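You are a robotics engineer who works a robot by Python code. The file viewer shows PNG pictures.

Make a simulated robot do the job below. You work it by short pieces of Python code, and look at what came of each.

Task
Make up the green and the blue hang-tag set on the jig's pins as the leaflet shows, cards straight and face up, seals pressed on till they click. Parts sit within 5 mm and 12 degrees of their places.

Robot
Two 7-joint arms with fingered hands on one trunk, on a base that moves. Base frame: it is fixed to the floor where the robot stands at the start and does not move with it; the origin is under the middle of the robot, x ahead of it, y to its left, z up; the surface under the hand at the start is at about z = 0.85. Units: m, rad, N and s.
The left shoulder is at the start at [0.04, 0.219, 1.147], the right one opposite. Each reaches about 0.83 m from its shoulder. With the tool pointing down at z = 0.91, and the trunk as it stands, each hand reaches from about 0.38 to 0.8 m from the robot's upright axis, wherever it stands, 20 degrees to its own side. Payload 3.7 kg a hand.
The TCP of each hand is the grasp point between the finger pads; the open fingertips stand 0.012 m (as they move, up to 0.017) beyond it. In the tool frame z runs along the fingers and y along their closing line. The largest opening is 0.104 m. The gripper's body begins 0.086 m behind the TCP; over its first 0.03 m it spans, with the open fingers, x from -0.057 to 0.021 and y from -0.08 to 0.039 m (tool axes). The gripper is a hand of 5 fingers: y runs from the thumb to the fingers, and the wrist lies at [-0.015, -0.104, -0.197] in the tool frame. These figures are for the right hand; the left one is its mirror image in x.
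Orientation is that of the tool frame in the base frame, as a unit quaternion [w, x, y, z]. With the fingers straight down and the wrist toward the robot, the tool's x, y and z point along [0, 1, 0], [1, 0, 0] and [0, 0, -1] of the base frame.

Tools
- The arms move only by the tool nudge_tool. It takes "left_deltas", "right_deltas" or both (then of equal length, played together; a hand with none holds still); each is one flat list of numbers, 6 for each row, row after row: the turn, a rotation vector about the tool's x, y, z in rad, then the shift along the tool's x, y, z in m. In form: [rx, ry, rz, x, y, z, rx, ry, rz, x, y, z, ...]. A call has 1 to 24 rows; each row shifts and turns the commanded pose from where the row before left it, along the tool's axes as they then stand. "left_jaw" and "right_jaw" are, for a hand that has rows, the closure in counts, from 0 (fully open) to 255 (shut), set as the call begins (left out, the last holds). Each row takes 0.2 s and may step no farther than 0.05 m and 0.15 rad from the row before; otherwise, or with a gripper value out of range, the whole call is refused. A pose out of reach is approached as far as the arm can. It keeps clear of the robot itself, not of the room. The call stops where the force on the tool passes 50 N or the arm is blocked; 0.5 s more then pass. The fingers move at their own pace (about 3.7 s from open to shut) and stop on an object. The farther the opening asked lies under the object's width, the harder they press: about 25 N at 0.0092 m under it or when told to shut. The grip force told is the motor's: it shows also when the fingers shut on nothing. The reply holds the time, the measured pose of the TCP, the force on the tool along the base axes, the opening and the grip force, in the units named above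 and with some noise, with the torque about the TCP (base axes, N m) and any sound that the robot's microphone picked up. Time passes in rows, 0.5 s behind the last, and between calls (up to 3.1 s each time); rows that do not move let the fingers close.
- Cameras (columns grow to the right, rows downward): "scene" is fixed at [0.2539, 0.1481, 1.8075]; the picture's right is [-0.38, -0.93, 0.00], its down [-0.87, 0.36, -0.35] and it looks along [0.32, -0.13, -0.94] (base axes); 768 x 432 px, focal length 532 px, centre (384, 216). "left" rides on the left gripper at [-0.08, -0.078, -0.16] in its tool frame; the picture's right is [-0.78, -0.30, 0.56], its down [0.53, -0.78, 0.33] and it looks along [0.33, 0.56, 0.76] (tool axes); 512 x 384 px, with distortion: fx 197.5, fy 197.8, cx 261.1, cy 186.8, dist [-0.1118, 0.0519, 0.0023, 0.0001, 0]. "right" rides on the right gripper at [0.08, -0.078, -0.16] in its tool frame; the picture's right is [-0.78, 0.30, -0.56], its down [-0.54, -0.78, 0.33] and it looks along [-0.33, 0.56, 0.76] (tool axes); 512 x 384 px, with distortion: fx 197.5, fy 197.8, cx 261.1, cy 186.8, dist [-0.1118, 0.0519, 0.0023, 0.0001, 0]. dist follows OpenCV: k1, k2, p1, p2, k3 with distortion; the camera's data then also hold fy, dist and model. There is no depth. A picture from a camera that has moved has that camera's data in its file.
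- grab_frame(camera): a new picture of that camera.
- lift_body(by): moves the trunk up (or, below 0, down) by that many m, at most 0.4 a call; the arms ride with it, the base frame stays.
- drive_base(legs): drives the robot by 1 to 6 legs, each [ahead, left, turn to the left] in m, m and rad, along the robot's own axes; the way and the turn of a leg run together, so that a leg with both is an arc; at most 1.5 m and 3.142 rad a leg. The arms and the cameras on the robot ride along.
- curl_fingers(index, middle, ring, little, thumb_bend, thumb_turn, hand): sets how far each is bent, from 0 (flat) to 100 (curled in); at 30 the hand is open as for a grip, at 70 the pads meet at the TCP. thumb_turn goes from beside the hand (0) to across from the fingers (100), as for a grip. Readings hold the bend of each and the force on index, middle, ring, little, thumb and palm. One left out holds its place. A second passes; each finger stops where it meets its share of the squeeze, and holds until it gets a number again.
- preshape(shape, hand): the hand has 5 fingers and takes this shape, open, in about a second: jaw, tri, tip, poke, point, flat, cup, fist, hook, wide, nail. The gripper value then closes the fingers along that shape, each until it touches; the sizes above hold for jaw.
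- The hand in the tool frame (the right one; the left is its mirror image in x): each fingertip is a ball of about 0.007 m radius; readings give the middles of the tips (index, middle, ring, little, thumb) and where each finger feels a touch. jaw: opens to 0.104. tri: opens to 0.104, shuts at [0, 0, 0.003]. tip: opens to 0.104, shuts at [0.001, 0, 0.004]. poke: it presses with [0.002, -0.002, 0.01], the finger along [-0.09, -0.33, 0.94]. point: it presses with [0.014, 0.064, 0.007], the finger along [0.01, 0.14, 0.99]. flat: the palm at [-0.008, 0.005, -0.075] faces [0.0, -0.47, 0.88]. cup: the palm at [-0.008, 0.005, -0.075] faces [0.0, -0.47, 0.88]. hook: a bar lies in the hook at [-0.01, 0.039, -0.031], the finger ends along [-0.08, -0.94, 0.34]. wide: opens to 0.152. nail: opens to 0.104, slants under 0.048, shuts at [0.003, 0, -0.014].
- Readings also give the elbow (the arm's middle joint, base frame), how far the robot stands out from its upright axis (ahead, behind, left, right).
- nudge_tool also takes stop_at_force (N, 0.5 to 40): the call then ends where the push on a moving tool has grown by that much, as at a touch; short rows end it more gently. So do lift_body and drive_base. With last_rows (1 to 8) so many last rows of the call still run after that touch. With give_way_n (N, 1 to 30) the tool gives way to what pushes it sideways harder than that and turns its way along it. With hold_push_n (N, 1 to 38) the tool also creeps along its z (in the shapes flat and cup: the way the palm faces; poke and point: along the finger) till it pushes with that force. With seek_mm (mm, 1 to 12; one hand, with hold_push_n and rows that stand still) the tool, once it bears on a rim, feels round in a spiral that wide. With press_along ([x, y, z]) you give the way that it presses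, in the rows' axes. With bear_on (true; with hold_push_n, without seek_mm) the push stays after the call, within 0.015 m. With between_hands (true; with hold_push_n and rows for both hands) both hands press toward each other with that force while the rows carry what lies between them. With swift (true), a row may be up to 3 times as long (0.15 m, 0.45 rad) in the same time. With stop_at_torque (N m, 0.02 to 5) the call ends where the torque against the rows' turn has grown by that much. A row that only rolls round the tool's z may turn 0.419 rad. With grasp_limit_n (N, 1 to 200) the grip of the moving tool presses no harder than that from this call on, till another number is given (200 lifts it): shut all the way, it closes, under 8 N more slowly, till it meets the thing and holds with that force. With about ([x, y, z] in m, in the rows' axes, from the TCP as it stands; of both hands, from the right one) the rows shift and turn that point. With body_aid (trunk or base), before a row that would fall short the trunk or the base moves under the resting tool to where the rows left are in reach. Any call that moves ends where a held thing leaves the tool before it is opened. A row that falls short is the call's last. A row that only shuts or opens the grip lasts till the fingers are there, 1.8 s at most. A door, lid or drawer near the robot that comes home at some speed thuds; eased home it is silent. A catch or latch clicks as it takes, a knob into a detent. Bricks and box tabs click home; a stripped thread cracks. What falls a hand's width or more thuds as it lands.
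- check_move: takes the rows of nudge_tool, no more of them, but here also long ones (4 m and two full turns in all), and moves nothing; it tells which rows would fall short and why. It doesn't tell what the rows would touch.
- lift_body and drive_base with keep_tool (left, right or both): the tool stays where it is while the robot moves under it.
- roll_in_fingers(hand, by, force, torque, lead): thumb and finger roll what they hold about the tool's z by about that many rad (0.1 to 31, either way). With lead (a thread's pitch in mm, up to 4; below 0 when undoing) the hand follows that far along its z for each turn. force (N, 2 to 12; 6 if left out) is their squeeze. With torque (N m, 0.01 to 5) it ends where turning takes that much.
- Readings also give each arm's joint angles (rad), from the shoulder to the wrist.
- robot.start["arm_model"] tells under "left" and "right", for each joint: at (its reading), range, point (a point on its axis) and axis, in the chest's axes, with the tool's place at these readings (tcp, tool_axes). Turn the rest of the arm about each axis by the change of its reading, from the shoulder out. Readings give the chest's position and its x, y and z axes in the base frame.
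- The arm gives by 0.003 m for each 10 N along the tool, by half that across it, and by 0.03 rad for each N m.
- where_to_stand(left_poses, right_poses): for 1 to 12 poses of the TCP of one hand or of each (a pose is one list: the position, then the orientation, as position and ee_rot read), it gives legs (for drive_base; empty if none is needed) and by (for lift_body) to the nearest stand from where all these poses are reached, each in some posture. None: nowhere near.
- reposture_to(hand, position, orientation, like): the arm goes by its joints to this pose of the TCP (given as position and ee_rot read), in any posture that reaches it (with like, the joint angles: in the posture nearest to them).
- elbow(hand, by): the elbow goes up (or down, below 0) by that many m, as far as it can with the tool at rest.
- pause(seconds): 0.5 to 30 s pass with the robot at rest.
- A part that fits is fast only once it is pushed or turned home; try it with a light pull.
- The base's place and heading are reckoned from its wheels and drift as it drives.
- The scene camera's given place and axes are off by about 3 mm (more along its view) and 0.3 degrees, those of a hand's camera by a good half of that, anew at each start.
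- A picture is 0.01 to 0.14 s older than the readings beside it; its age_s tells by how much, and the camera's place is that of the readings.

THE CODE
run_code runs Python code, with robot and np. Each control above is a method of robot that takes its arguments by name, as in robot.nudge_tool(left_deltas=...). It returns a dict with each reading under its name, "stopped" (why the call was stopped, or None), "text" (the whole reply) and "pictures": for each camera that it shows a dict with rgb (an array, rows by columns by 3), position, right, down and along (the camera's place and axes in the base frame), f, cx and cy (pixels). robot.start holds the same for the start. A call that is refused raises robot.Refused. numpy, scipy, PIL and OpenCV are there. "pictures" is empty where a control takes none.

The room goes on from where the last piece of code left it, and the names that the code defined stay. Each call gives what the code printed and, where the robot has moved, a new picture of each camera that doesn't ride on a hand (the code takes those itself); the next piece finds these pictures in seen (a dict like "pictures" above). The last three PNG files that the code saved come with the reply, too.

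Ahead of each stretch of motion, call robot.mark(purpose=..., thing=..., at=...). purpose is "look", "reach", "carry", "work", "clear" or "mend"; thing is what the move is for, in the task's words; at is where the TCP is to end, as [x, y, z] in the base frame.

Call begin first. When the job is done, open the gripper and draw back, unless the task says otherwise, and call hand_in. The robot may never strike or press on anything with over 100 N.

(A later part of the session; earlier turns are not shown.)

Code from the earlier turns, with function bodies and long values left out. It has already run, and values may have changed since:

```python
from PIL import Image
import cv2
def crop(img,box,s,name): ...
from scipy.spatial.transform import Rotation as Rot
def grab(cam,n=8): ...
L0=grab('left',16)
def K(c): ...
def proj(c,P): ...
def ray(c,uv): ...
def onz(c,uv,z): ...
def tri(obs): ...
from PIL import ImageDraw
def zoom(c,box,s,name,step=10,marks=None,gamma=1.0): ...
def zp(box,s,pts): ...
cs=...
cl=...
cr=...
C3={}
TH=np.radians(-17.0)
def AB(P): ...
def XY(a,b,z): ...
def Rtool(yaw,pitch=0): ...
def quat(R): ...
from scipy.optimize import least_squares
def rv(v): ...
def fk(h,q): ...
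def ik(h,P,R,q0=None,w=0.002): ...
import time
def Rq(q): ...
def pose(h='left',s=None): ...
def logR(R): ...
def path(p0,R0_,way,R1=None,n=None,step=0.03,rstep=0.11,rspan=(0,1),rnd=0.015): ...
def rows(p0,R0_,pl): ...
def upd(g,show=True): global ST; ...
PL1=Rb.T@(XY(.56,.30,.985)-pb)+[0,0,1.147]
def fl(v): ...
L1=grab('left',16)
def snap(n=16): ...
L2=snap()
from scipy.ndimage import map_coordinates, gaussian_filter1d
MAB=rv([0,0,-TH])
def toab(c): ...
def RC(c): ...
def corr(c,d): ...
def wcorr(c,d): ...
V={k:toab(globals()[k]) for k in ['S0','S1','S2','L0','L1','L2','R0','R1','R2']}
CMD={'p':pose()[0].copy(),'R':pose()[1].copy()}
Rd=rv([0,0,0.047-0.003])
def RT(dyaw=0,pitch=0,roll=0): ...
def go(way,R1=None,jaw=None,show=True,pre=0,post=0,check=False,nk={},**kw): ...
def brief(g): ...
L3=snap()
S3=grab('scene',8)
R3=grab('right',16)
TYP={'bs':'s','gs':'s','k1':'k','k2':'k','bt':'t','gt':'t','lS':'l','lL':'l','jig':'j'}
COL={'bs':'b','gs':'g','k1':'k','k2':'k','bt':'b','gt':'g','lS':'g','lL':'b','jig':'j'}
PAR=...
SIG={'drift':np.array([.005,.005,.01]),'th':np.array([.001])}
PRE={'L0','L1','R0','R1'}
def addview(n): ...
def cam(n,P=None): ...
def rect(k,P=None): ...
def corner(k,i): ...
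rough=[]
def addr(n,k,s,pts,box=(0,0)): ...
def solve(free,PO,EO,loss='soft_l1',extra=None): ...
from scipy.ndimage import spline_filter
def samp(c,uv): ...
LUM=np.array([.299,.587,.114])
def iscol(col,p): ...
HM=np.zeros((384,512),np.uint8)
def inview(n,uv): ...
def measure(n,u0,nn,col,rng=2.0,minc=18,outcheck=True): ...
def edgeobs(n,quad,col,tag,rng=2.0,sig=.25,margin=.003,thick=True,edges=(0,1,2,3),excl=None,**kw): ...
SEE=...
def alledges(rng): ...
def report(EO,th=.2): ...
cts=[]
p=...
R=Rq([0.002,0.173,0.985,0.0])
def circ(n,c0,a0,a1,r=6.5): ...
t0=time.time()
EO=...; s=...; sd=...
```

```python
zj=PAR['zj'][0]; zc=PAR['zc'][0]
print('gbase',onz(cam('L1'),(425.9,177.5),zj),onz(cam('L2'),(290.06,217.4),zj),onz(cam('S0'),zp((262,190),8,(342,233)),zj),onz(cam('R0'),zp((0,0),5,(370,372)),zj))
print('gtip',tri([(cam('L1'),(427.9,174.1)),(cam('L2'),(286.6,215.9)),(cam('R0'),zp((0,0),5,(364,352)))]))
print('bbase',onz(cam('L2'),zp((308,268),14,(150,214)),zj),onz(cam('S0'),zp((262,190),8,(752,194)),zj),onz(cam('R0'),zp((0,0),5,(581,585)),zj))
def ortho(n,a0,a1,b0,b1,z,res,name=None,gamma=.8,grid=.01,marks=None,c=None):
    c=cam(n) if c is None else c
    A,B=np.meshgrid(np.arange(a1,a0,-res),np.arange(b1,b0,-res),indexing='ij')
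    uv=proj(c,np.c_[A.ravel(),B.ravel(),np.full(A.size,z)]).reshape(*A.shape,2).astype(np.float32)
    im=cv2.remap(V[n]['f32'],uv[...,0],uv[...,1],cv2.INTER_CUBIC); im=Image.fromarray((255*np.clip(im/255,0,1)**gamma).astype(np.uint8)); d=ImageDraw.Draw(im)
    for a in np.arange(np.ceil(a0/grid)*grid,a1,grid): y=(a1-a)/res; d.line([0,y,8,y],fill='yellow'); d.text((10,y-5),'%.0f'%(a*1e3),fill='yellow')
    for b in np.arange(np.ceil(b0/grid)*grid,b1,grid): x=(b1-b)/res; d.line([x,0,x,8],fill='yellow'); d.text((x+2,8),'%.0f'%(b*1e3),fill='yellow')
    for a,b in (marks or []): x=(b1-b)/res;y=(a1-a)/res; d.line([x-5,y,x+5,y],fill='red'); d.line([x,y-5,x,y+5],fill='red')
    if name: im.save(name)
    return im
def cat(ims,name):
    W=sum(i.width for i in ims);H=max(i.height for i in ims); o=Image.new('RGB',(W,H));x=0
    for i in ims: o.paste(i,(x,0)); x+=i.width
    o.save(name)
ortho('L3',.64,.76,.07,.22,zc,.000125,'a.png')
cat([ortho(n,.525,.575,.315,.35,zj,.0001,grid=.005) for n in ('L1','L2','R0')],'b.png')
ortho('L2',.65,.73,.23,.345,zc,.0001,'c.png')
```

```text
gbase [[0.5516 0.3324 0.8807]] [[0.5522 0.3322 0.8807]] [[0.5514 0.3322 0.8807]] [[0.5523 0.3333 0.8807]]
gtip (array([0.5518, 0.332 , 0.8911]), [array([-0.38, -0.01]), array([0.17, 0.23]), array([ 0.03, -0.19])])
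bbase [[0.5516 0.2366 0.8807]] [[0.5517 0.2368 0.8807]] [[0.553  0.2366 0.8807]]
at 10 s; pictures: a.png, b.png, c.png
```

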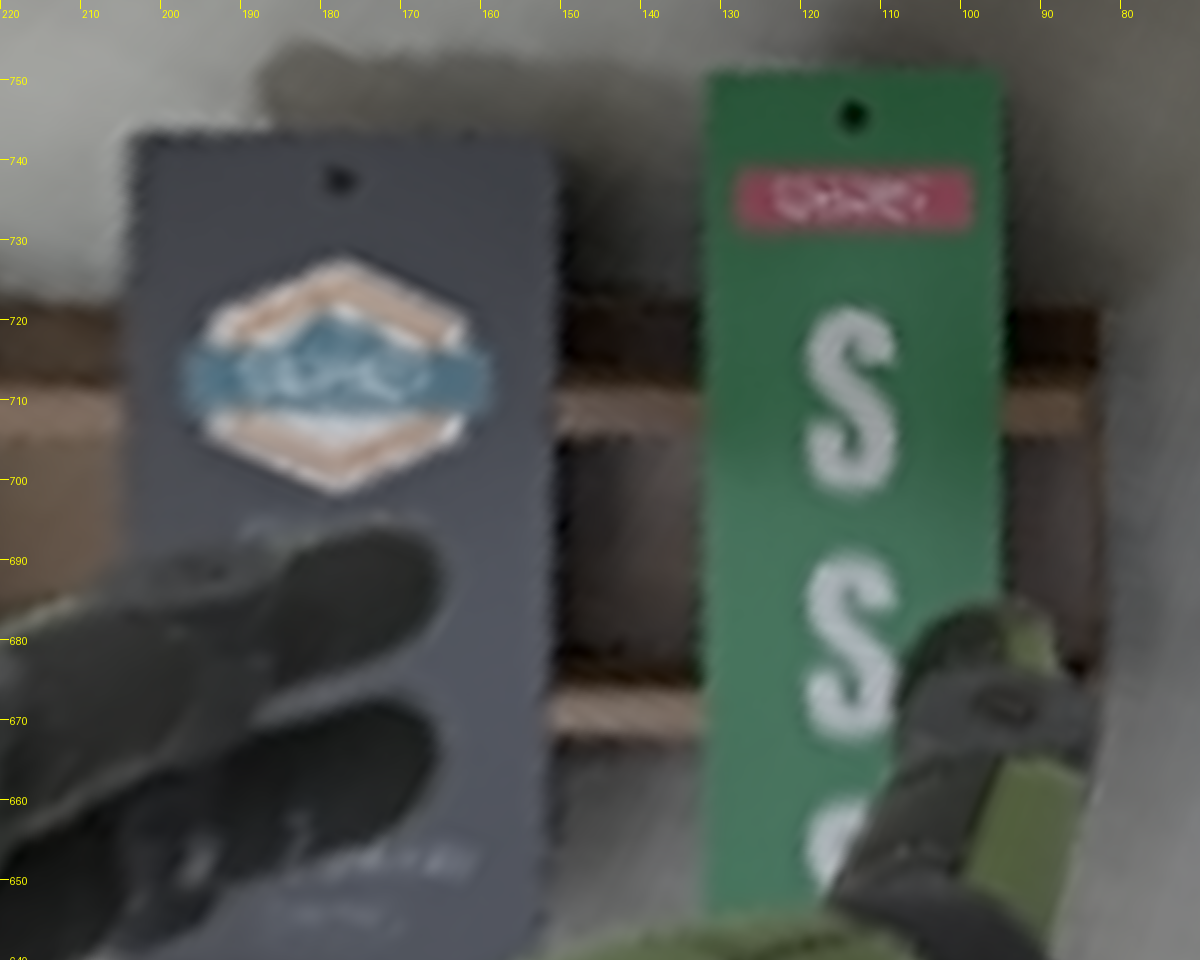

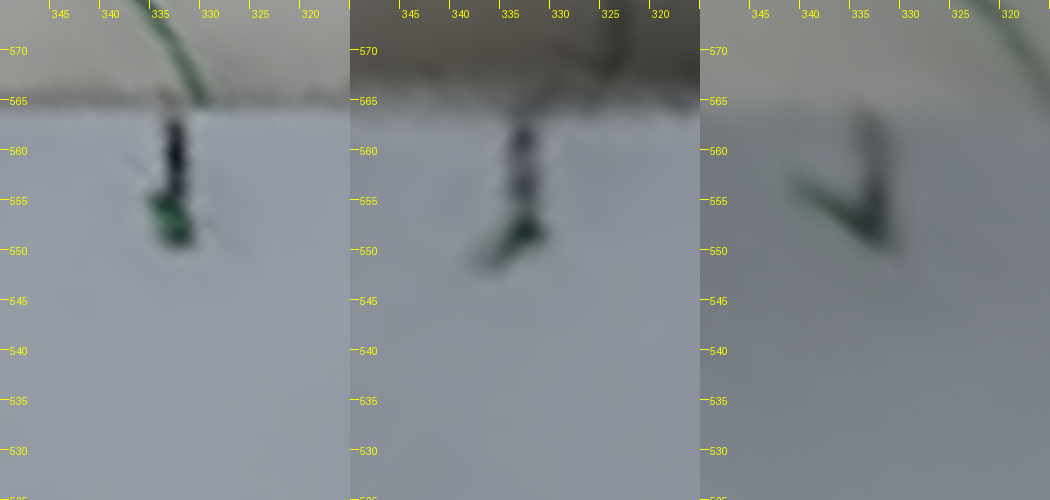

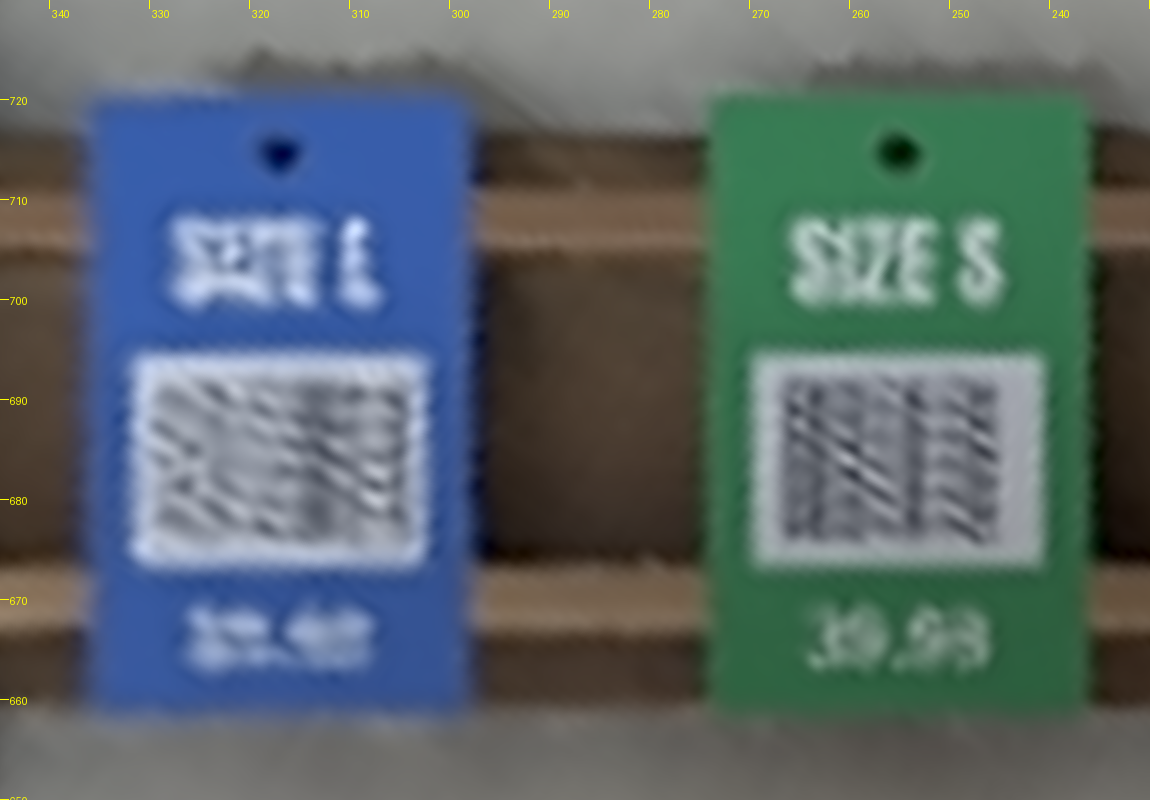

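```python
zoom(L1,(395,25,512,125),10,'a.png',gamma=.7)
CT0={k:V['L2'][k] for k in ('f','fy','cx','cy','dist')}
CT0['position']=np.array([-.0805,-.0771,-.1594]); CT0['M']=Rot.from_matrix([c[1] for c in cts]).mean().as_matrix()
CT=corr(CT0,PAR['mL'])
print(CT['position'])
ims=[zoom(L0,(268,258,308,303),13,None,gamma=.6,marks=proj(CT,robot.start['left_fingertips'])),zoom(L2,(258,238,298,283),13,None,gamma=.6,marks=proj(CT,L2['st']['left_fingertips']))]
cat(ims,'b.png')
print(proj(CT,robot.start['left_fingertips']),proj(CT,L2['st']['left_fingertips']),proj(CT,L3['st']['left_fingertips']))
for n,c0,a0,a1,r in [('L0',(288.5,288),-10,110,9),('L2',(278,258),-100,0,8.5),('L1',(278,258),-100,0,8.5),('L0',(253.5,175),-40,80,6)]:
    o=circ(n,c0,a0,a1,r); print(o[0],o[1],len(o[2]),o[3])
```

```text
[-0.0802 -0.0782 -0.1582]
[[253.4597 175.8144]
 [242.2041 183.6638]
 [229.1866 189.2739]
 [209.2983 193.2177]
 [286.1996 285.4026]] [[261.3272 192.3464]
 [249.7465 200.8656]
 [202.5401 231.5393]
 [186.3325 238.0256]
 [276.902  257.9076]] [[263.6011 195.054 ]
 [250.2285 203.6116]
 [201.6627 231.9116]
 [187.3574 237.5055]
 [275.1996 253.2468]]
[289.7608 289.5886] 7.025535736904944 25 0.8167216128178109
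[277.1192 258.4353] 9.46461562391778 25 0.0939325110598767
[276.964  258.9534] 9.48709168116128 25 0.13898698955891395
[253.3758 175.3622] 6.107223617161599 25 0.10886463917523306
at 10 s; pictures: a.png, b.png
```

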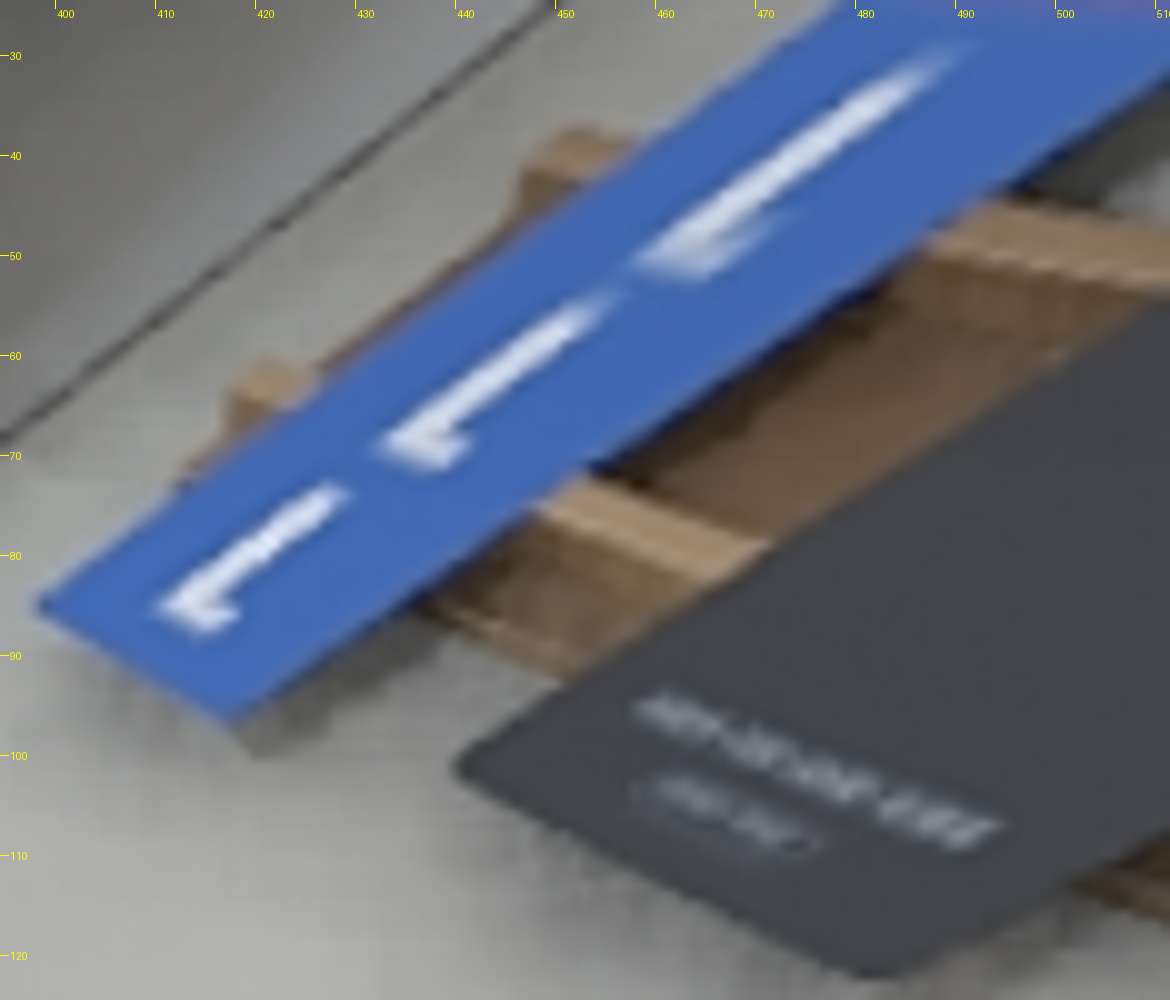

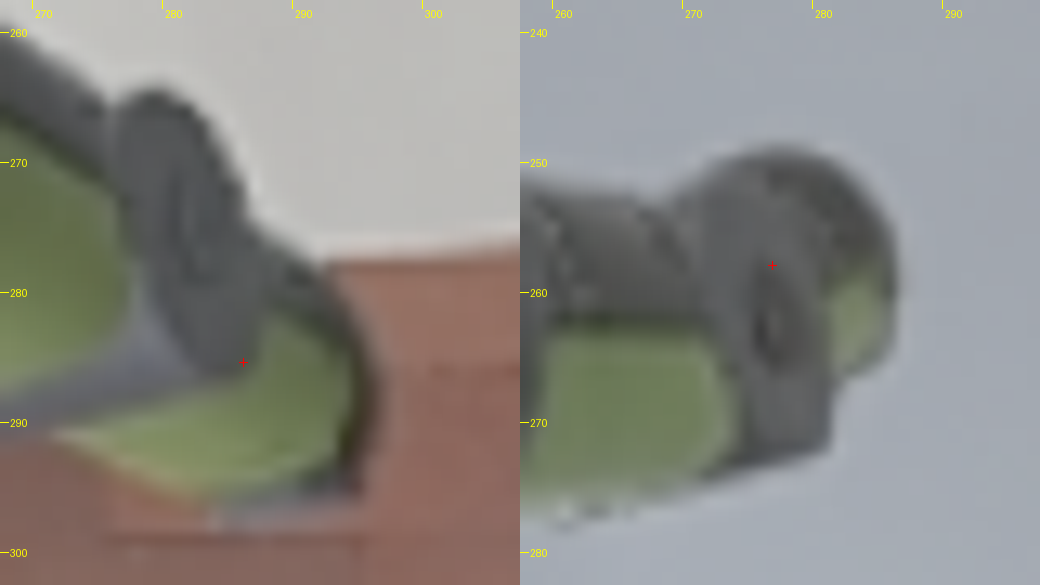

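```python
PAR['ct']=np.zeros(3); SIG['ct']=np.array([.0006]*3)
V['LT']=CT0
TIPO=[('LT',(lambda P,q=np.array(q):q+P['ct']),np.array(uv),.6) for q,uv in [([-.0083,.0335,.0041],(262.35,191.93)),([.009,.0335,.0044],(249.79,200.56)),([0,-.0349,.003],(277.05,258.7)),([-.006,.058,.003],(253.38,175.36)),([0,-.0592,.0018],(286.5,286.6))]]
sd,s=solve([k for k in PAR if k!='eR3'],TIPO,EO)
for k in sd: print(k,np.round(PAR[k]*1e3,2),np.round(sd[k]*1e3,2))
def toolcam():
    c=cam('LT'); c['position']=c['position']-PAR['ct']; return c
def tcp_of(n):
    c=cam(n); t=toolcam(); R=c['M'].T@t['M']; return c['position']-R@t['position'],R
p,R=tcp_of('L3'); print(p,logR((MAB@RT()).T@R),AB(CMD['p']))
p,R=tcp_of('L2'); print(p,logR((MAB@RT()).T@R))
print('roll',tri([(cam('S1'),(460.5,135)),(cam('R2'),(148.5,107.5)),(cam('L3'),(313,335.5))]))
print('table: rack base corner',tri([(cam('L3'),(319.5,249)),(cam('S0'),(426,137))]))
print(onz(cam('L3'),[(310,275.5),(300,276.5),(320,276)],.885))
```

```text
zc [865.51] [1.11]
zj [880.02] [1.08]
ds [123.41  37.21] [0.28 0.11]
dk [107.5   53.92] [0.24 0.12]
dt [61.1 38.2] [0.17 0.11]
dl [15.88 59.97] [0.06 0.16]
dj [155.67 199.81] [0.36 0.42]
drift [-0.23 -0.5  -2.76] [0.81 0.85 1.33]
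th [0.33] [0.11]
bs [689.36 454.31  -1.73] [0.8  0.86 2.33]
k1 [689.25 384.42   2.78] [0.72 0.76 2.44]
bt [689.32 317.63  -2.69] [0.67 0.69 3.85]
gt [689.48 255.61  -1.28] [0.64 0.63 3.14]
k2 [689.43 178.57 -14.92] [0.62 0.6  2.24]
gs [689.1  113.97  -1.16] [0.63 0.6  2.26]
lS [418.73 332.91  -0.95] [0.83 0.8  3.63]
lL [418.64 236.73  -0.61] [0.78 0.74 2.55]
jig [485.72 284.79  -2.38] [0.74 0.69 2.08]
mS [-1.97  2.93 -0.39  0.16  0.18 -2.14] [1.35 1.6  1.69 1.58 1.37 1.79]
mL [ 0.88  1.5   1.32  0.55 -4.52 -0.12] [0.58 0.56 0.86 1.36 1.19 1.54]
mR [ 3.59  0.34  3.11 -0.02  1.25  3.21] [1.09 0.92 0.99 1.49 1.42 1.63]
eL0 [-0.06  0.34 -0.24  0.99 -0.72 -0.76] [0.43 0.44 0.41 1.01 1.09 1.04]
eL1 [ 0.41  0.04  0.14 -0.26 -0.67 -0.51] [0.39 0.41 0.36 1.05 1.23 0.98]
eL2 [ 0.29  0.05 -0.26  0.62 -0.86 -0.35] [0.39 0.4  0.35 1.01 1.13 1.04]
eR0 [ 0.04 -0.03  0.55  1.11 -0.3   0.6 ] [0.44 0.42 0.42 1.02 1.09 1.05]
eR1 [ 0.04 -0.08 -0.36 -1.91 -0.37  0.5 ] [0.47 0.43 0.43 1.02 1.11 1.09]
eR2 [ 0.14  0.12 -0.11  0.8   0.85 -0.65] [0.46 0.45 0.46 1.14 1.18 1.14]
eL3 [-0.42 -0.3   0.17 -1.29  1.17  1.37] [0.43 0.41 0.38 1.06 1.18 1.15]
ct [-0.26 -0.3  -0.09] [0.48 0.47 0.57]
[0.6944 0.1176 0.9109] [-0.0033  0.0026  0.002 ] [[0.695 0.118 0.912]]
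[0.5597 0.2955 0.9854] [ 0.0005 -0.0024  0.0029]
roll (array([0.6918, 0.0196, 0.8891]), [array([ 0.2 , -0.03]), array([0.13, 0.09]), array([-0.45, -0.83])])
table: rack base corner (array([0.7164, 0.0839, 0.8496]), [array([0.17, 2.11]), array([-1.03, -0.35])])
[[0.708  0.0615 0.885 ]
 [0.6986 0.0642 0.885 ]
 [0.7165 0.0577 0.885 ]]
at 10 s; pictures: none, as the robot has not moved
```

```python
p,R=tcp_of('L3'); CMD['p']=MAB.T@p; CMD['R']=MAB.T@R
ONRACK=['bs','k1','bt','gt','k2','gs']; NV=[3]
def look(items=None,show=True,n=16):
    NV[0]+=1; nm='L%d'%NV[0]; V[nm]=toab(snap(n)); addview(nm); V[nm]['cmd']=(MAB@CMD['p'],MAB@CMD['R'])
    if items: locate(nm,items,show)
    return nm
def locate(nm,items,show=True,PO=[]):
    for rng in (2.,1.):
        E=[]
        for k in items: E+=edgeobs(nm,lambda P,k=k:rect(k,P),COL[k],k,rng,sig=.35,thick=TYP[k] in 'skt')
        sd,s=solve(['e'+nm],PO,E)
    V[nm]['EO']=E
    p,R=tcp_of(nm)
    if show: print(nm,'e',np.round(PAR['e'+nm]*1e3,2),'rms',round(np.sqrt(np.mean(s.fun**2)),2),len(s.fun),'tcp',np.round(p*1e3,2),'-cmd',np.round((p-V[nm]['cmd'][0])*1e3,2),'rot',logR(V[nm]['cmd'][1].T@R))
robot.mark(purpose='reach',thing='green size strip',at=fl(XY(.6895,.1132,.8695)))
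g=go([(.6895,.1132,.879)],RT(),step=.012)
n=look(['bs','bt','k2','gs'])
zoom(V[n],(225,165,355,285),8,'a.png',gamma=.7)
```

```text
t 11.2 stopped None ab [0.6898 0.1146 0.8811] err mm [0.3 1.4 2.1] rot [-0.0037  0.0026  0.0043]
  F [0.6, 0.3, -0.9] w 0.0447 gf 0.1 ff [0.1, 0.0, 0.1, 0.0, 0.0, 0.0] q [1.517, -0.086, -1.737, 1.087, 1.155, -1.88, 2.365] chest [0.1597, -0.1247, 1.1465]
  tips [[-0.0089, 0.0297, 0.0047], [0.0094, 0.03, 0.0045], [-0.0002, -0.0308, 0.0023]]
L4 e [-0.31 -0.04 -0.65 -0.29  0.18  0.73] rms 0.7 190 tcp [689.48 114.52 880.37] -cmd [-0.02  1.32  1.37] rot [-0.0034  0.0006  0.0022]
at 11 s; pictures: scene, a.png
```

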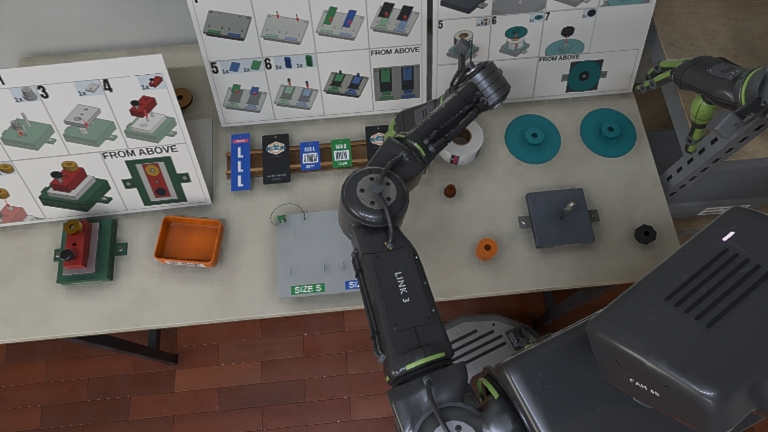

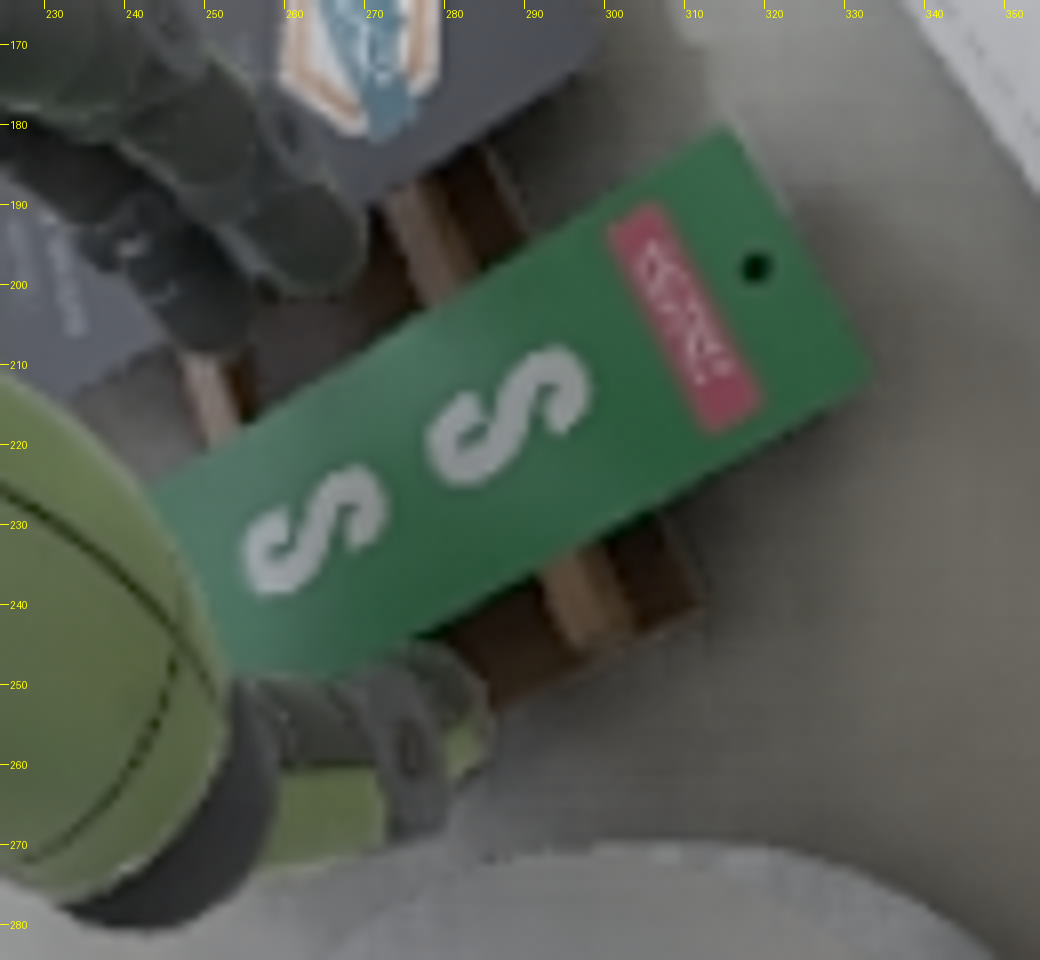

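```python
g=go([(.6895,.1120,.8683)],RT(),n=4,nk=dict(stop_at_force=3))
n=look(['bs','bt','k2','gs'])
zoom(V[n],(225,165,355,285),8,'a.png',gamma=.7)
report(V[n]['EO'])
```

```text
t 12.5 stopped None ab [0.6897 0.113  0.8688] err mm [0.2 1.  0.5] rot [-0.0037  0.0026  0.0024]
  F [-0.8, 0.9, -0.1] w 0.0447 gf 0.0 ff [0.7, 0.0, 0.0, 0.0, 0.1, 0.0] q [1.496, -0.096, -1.745, 1.068, 1.141, -1.864, 2.367] chest [0.1595, -0.1247, 1.1465]
  tips [[-0.008, 0.0302, 0.0047], [0.0094, 0.03, 0.0045], [-0.0002, -0.0308, 0.0023]]
  >> left_touch: [[-0.0153, 0.0305, 0.0051], -, -, -, -]
L5 e [-0.15 -0.49  0.56 -4.91  2.07 -0.35] rms 0.85 196 tcp [689.77 113.34 868.52] -cmd [0.27 1.34 0.22] rot [-0.0076  0.0028  0.0025]
   L5 ('bs', 2) 4 0.24 0.11
   L5 ('bs', 3) 22 -0.39 0.38
   L5 ('bt', 1) 15 0.22 0.4
   L5 ('k2', 1) 13 -0.44 0.12
   L5 ('gs', 3) 10 -0.39 0.13
at 12 s; pictures: scene, a.png
```

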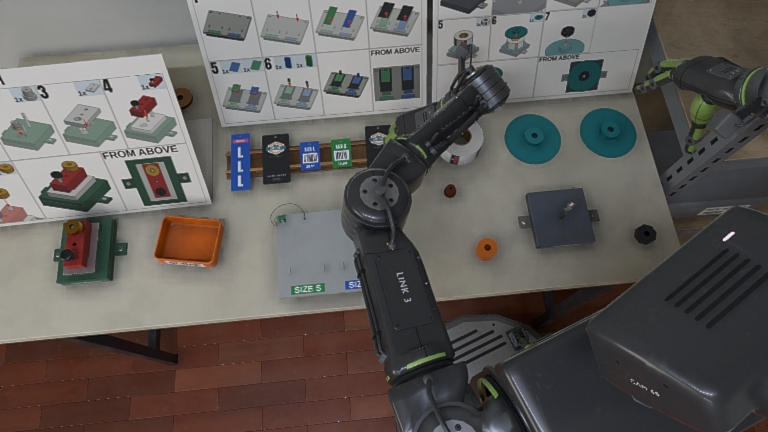

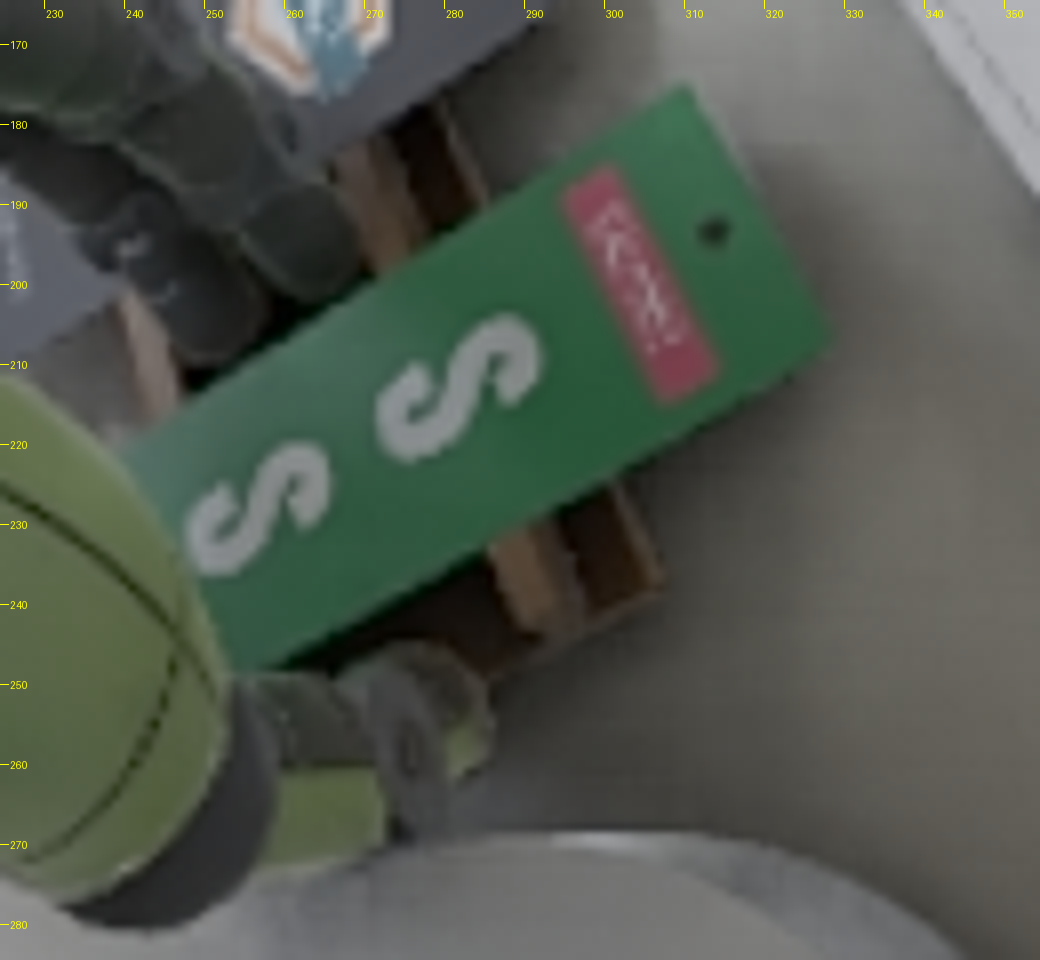

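```python
g=go([(.6885,.1124,.8690)],RT(),n=1,post=3,jaw=255,nk=dict(grasp_limit_n=4))
n=look(['bs','bt','k2'])
zoom(V[n],(225,165,355,285),8,'a.png',gamma=.7)
report(V[n]['EO'])
```

```text
t 13.8 stopped None ab [0.6884 0.1139 0.8684] err mm [-0.1  1.5 -0.6] rot [-0.004   0.0006  0.0043]
  F [-0.2, 0.3, 0.9] w 0.0347 gf 4.0 ff [2.3, 2.3, 0.1, 0.1, 4.0, 0.0] q [1.496, -0.091, -1.744, 1.077, 1.141, -1.866, 2.37] chest [0.1595, -0.1247, 1.1465]
  tips [[-0.0087, 0.0244, 0.0037], [0.009, 0.023, 0.0036], [0.0002, -0.0246, 0.0028]]
  >> left_mean force: [0.05, 0.04, 0.8]
  >> left_touch: [[-0.0094, 0.0193, 0.0057], [0.0088, 0.0177, 0.0055], -, -, [-0.0002, -0.0191, 0.0051]]
  >> right_mean force: [-0.09, 0.13, 0.13]
L6 e [-0.73  0.26 -0.71 -3.93  2.02  0.51] rms 0.9 153 tcp [688.66 112.57 869.37] -cmd [0.16 0.17 0.37] rot [-0.0056  0.0036  0.0041]
   L6 ('bs', 2) 4 0.23 0.1
   L6 ('bs', 3) 27 -0.34 0.52
   L6 ('bt', 1) 16 0.26 0.32
at 14 s; pictures: scene, a.png
```

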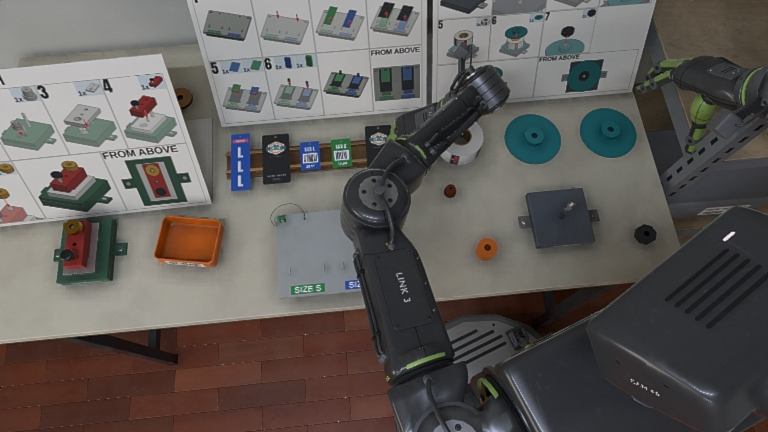

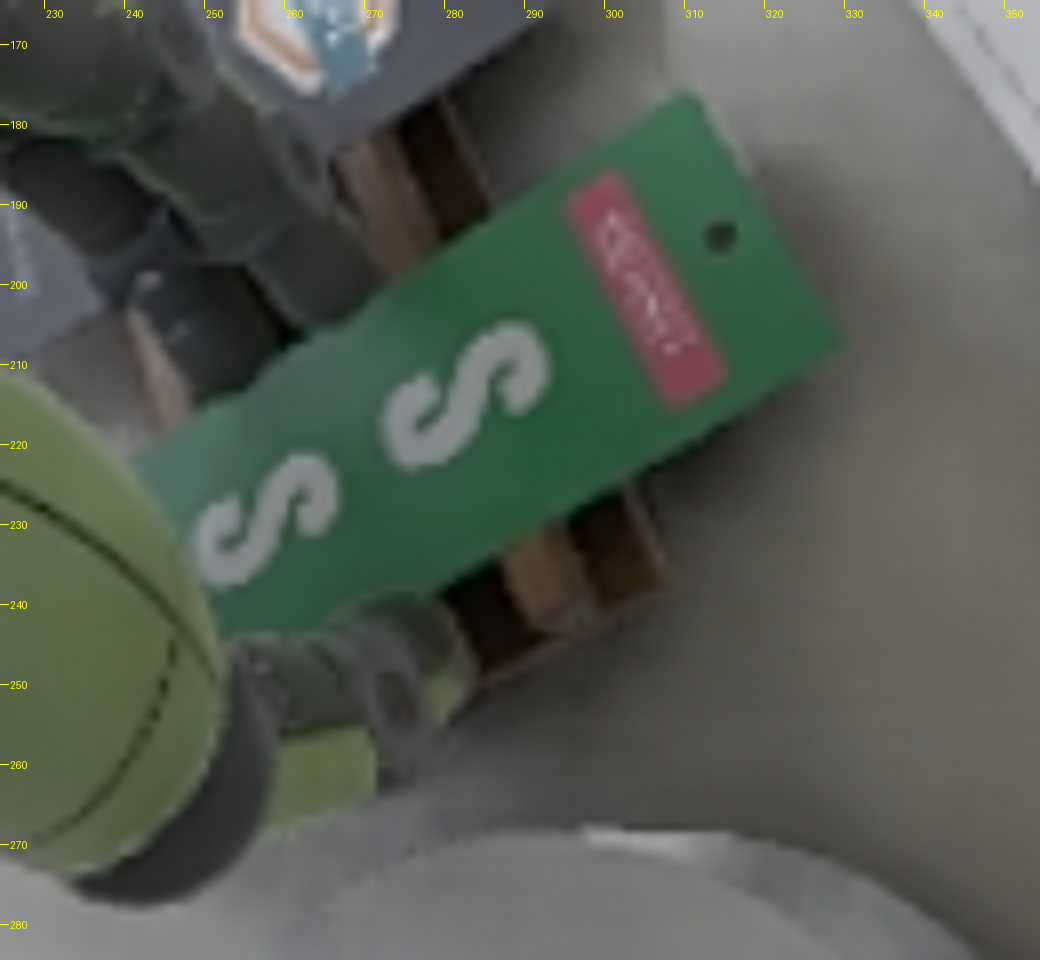

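```python
robot.mark(purpose='carry',thing='green size strip',at=fl(XY(.4955,.3325,.892)))
way=[(.6885,.1124,.93),(.515,.275,.93),(.4975,.303,.902)]
print(go(way,RT(),check=True,rnd=.035,step=.025))
g=go(way,RT(),rnd=.035,step=.025)
n=look(['bs','k1','bt','gt','lL'])
zoom(V[n],(0,0,512,384),2.5,'a.png',step=50)
zoom(V[n],(235,145,385,295),7,'b.png',gamma=.7)
report(V[n]['EO'])
```

```text
every row is in reach
left fingertips at the last pose, as now bent (base frame): [[0.58, 0.165, 0.898], [0.562, 0.17, 0.898], [0.538, 0.146, 0.962], [0.528, 0.148, 0.967], [0.557, 0.122, 0.899]]
t 14.8 stopped stopped in row 3 (left hand): the held thing left the tool; the commanded pose is now the measured one ab [0.6868 0.1157 0.9106] err mm [ 189.3 -187.3    8.6] rot [-0.002   0.0003  0.0043]
  F [0.1, 0.0, 0.4] w 0.0211 gf 0.1 ff [0.0, 0.1, 0.0, 0.0, 0.0, 0.1] q [1.559, -0.066, -1.689, 1.126, 1.168, -1.936, 2.354] chest [0.1595, -0.1247, 1.1465]
  tips [[-0.0091, 0.0177, 0.0038], [0.0086, 0.0159, 0.0042], [-0.0002, -0.0188, 0.0036]]
  >> stopped in row 3 (left hand): the held thing left the tool; the commanded pose is now the measured one
L7 e [ 0.75 -0.87  0.21 -1.1  -1.57  1.2 ] rms 0.74 194 tcp [687.07 114.55 911.2 ] -cmd [ 0.27 -1.1   0.6 ] rot [-0.0008  0.0005 -0.0012]
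   L7 ('bs', 0) 5 0.21 0.17
   L7 ('gt', 0) 9 -0.28 0.12
at 15 s; pictures: scene, a.png, b.png
```

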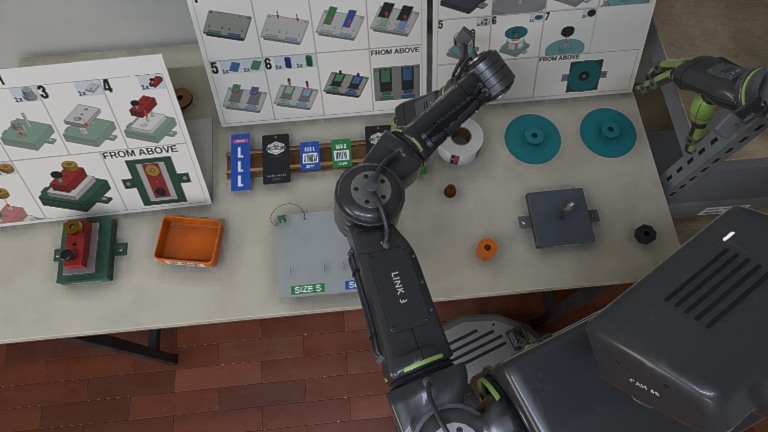

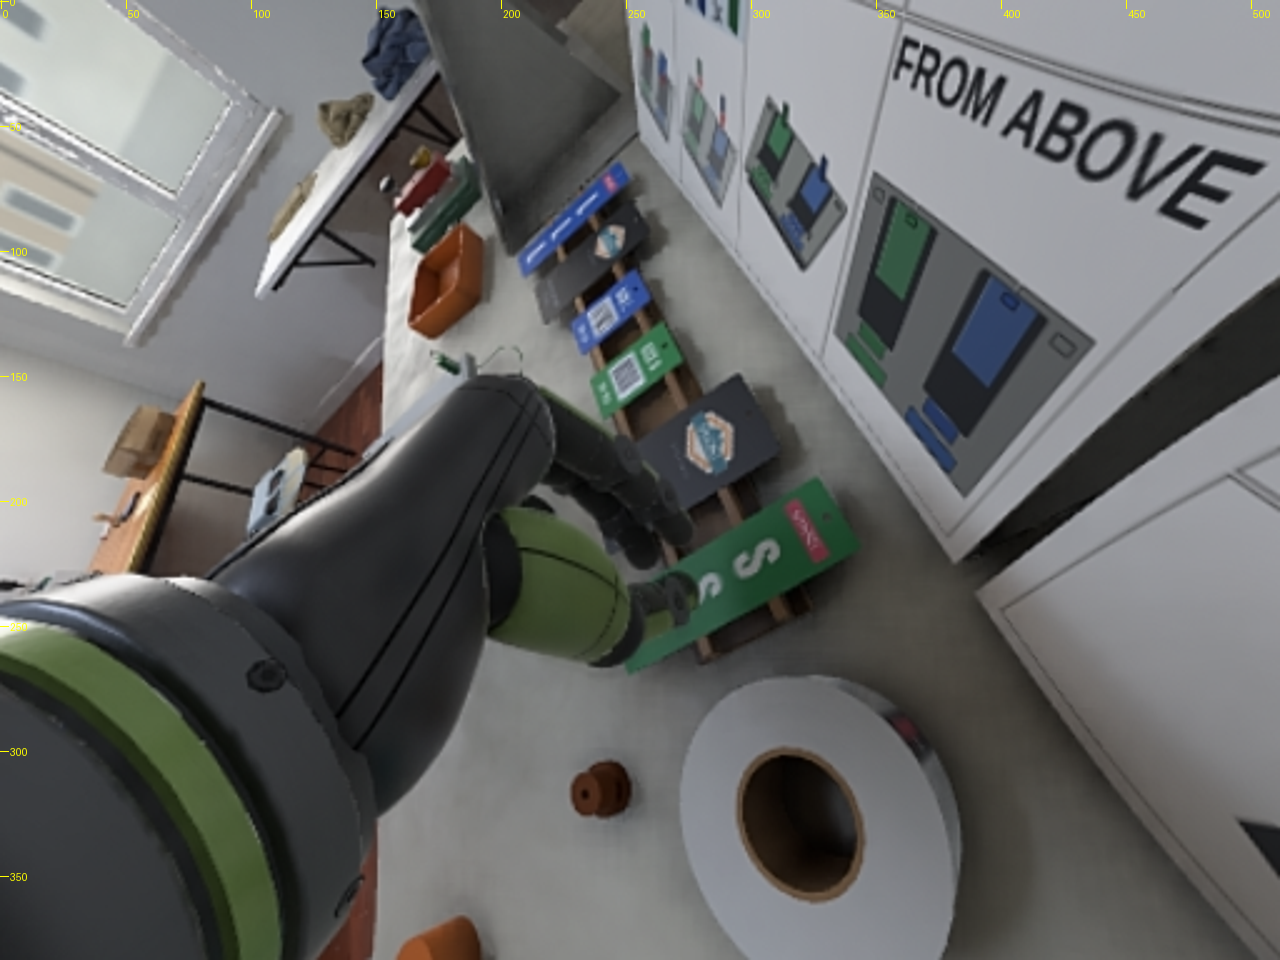

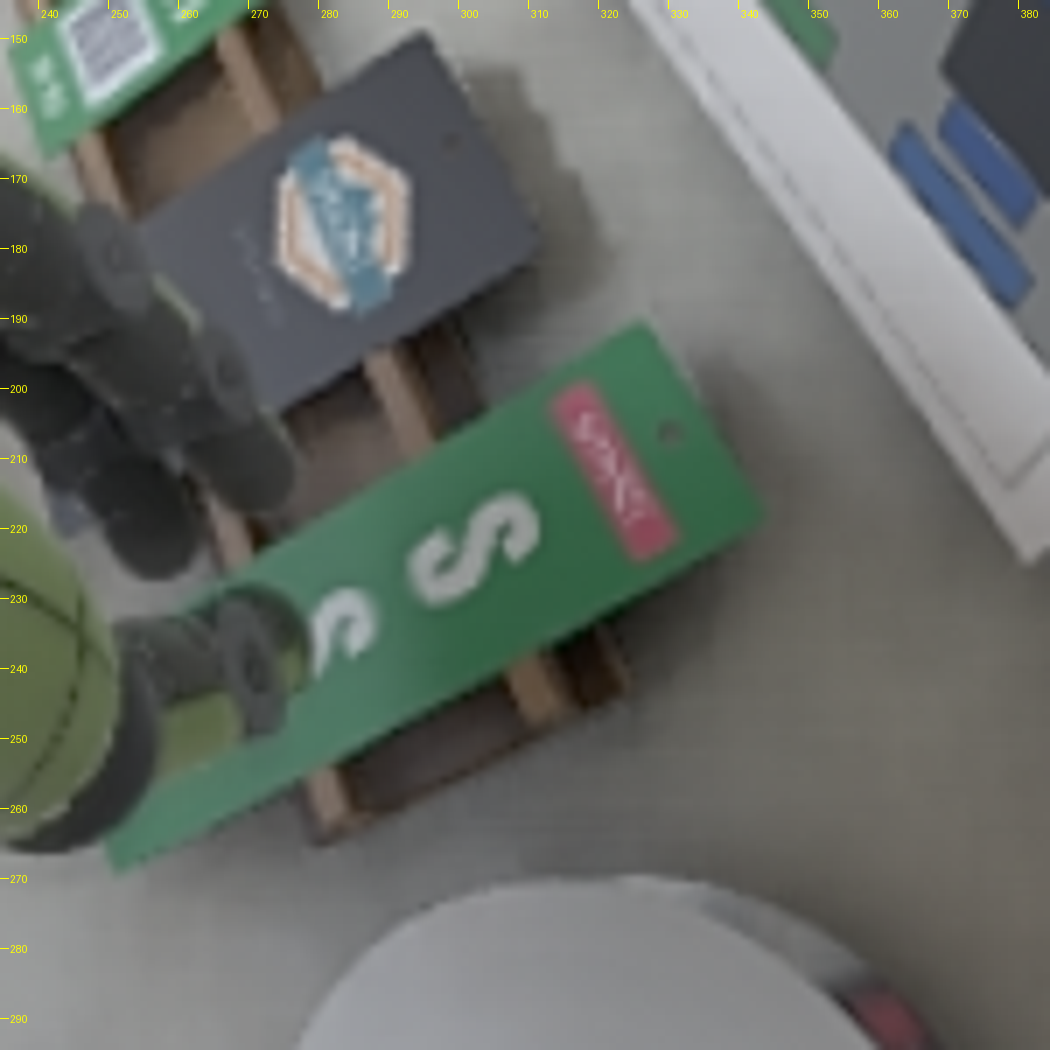

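```python
def clone(k,k2):
    PAR[k2]=PAR[k].copy(); TYP[k2]=TYP[k]; COL[k2]=COL[k]
clone('gs','gs2'); clone('k2','k2b')
for rng in (3.,1.):
    E=[]
    for k in ['bs','bt','gt','k2b','gs2']: E+=edgeobs('L7',lambda P,k=k:rect(k,P),COL[k],k,rng,sig=.35)
    sd,s=solve(['eL7','gs2','k2b'],[],E)
print(PAR['eL7']*1e3,PAR['gs2']*1e3,PAR['gs']*1e3,PAR['k2b']*1e3,PAR['k2']*1e3,tcp_of('L7')[0])
def drawfit(n,E,box,s,name,gamma=.7):
    im=zoom(V[n],box,s,None,gamma=gamma); d=ImageDraw.Draw(im)
    for nn,fn,uv,_,_,tag in E:
        if nn!=n: continue
        for (u,v),(u2,v2) in zip(uv,proj(cam(n),fn(PAR))):
            x=(u-box[0]+.5)*s;y=(v-box[1]+.5)*s; d.ellipse([x-1,y-1,x+1,y+1],fill='red')
            x=(u2-box[0]+.5)*s;y=(v2-box[1]+.5)*s; d.ellipse([x-1,y-1,x+1,y+1],fill='cyan')
    if name: im.save(name)
    return im
drawfit('L5',V['L5']['EO'],(180,40,340,255),5,'a.png')
ortho('L7',.66,.72,.07,.22,PAR['zc'][0]-.0005,.000125,'b.png',grid=.005)
```

```text
[ 0.7111 -0.7589 -0.009  -1.4845 -1.7825  0.8995] [688.4466 112.3064   9.7532] [689.099  113.9734  -1.1606] [689.5598 179.585  -26.623 ] [689.4301 178.5699 -14.9228] [0.6871 0.1144 0.9113]
at 15 s; pictures: a.png, b.png
```

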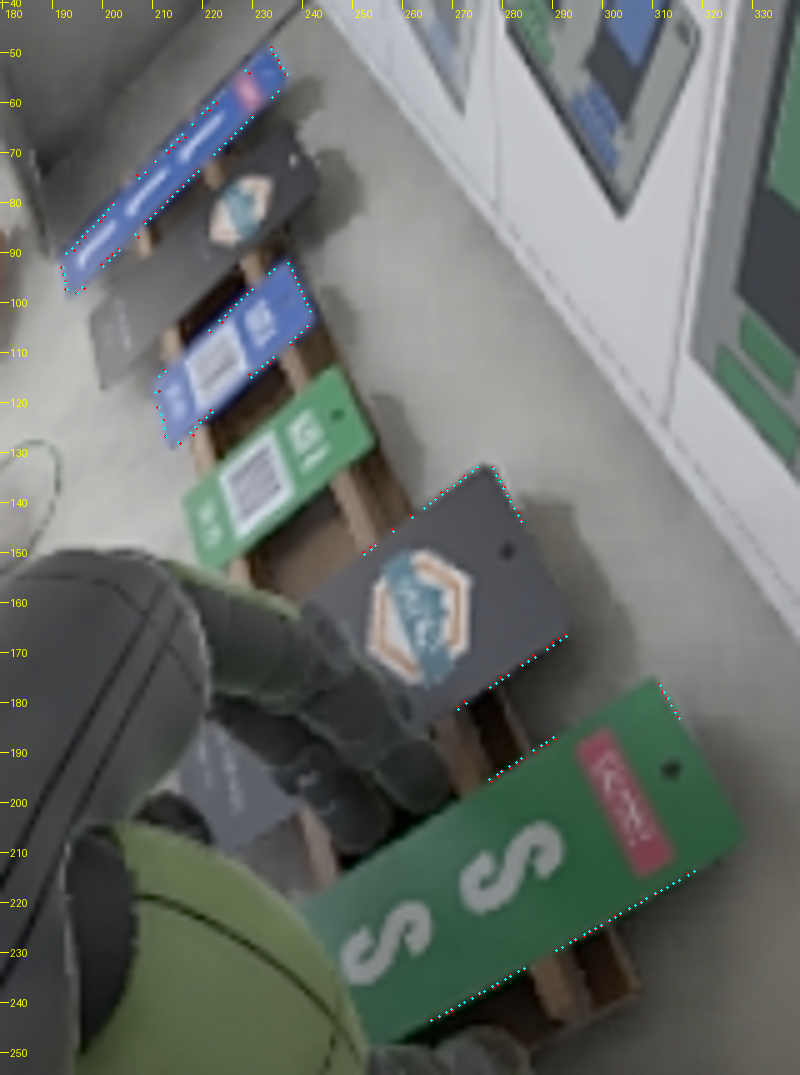

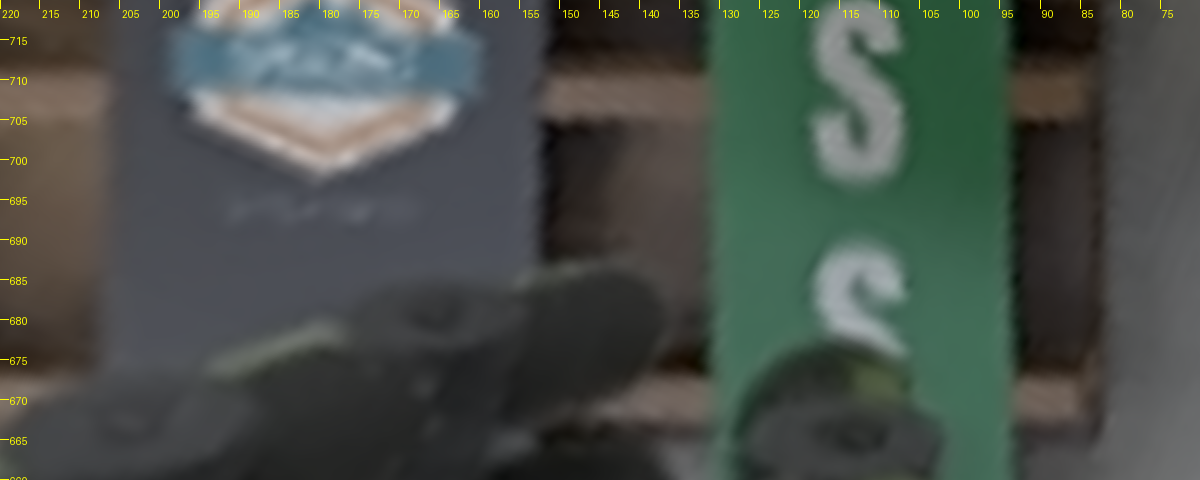

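```python
PAR['gs_0']=PAR['gs'].copy(); PAR['k2_0']=PAR['k2'].copy()
def rebase(n):
    p,R=tcp_of(n); CMD['p']=MAB.T@p; CMD['R']=MAB.T@R
rebase('L7')
robot.mark(purpose='mend',thing='green size strip',at=fl(XY(.6887,.1122,.8667)))
g=go([(.6887,.1117,.885),(.6887,.1115,.8660)],RT(.005),jaw=148,step=.005,nk=dict(stop_at_force=3))
n=look(['bs','bt','k2b','gs2'])
zoom(V[n],(225,165,355,285),8,'a.png',gamma=.7)
```

```text
t 18.0 stopped None ab [0.6876 0.113  0.8658] err mm [-1.1  1.5 -0.2] rot [-0.0054  0.0048 -0.0006]
  F [0.3, 0.6, 2.6] w 0.0417 gf 0.1 ff [0.3, 2.1, 0.0, 0.1, 0.0, 0.0] q [1.477, -0.098, -1.723, 1.065, 1.115, -1.881, 2.368] chest [0.1594, -0.1247, 1.1466]
  tips [[-0.0093, 0.029, 0.0034], [0.0096, 0.0289, 0.0038], [0.0, -0.0293, 0.0035]]
  >> left_touch: [[-0.0136, 0.0292, 0.0114], [0.0119, 0.0277, 0.0099], -, -, -]
L8 e [ 0.19  0.69 -0.2  -2.8   1.55 -2.  ] rms 0.78 197 tcp [688.5  111.75 867.19] -cmd [-0.2   0.25  1.19] rot [-0.0068  0.0032 -0.0002]
at 18 s; pictures: scene, a.png
```

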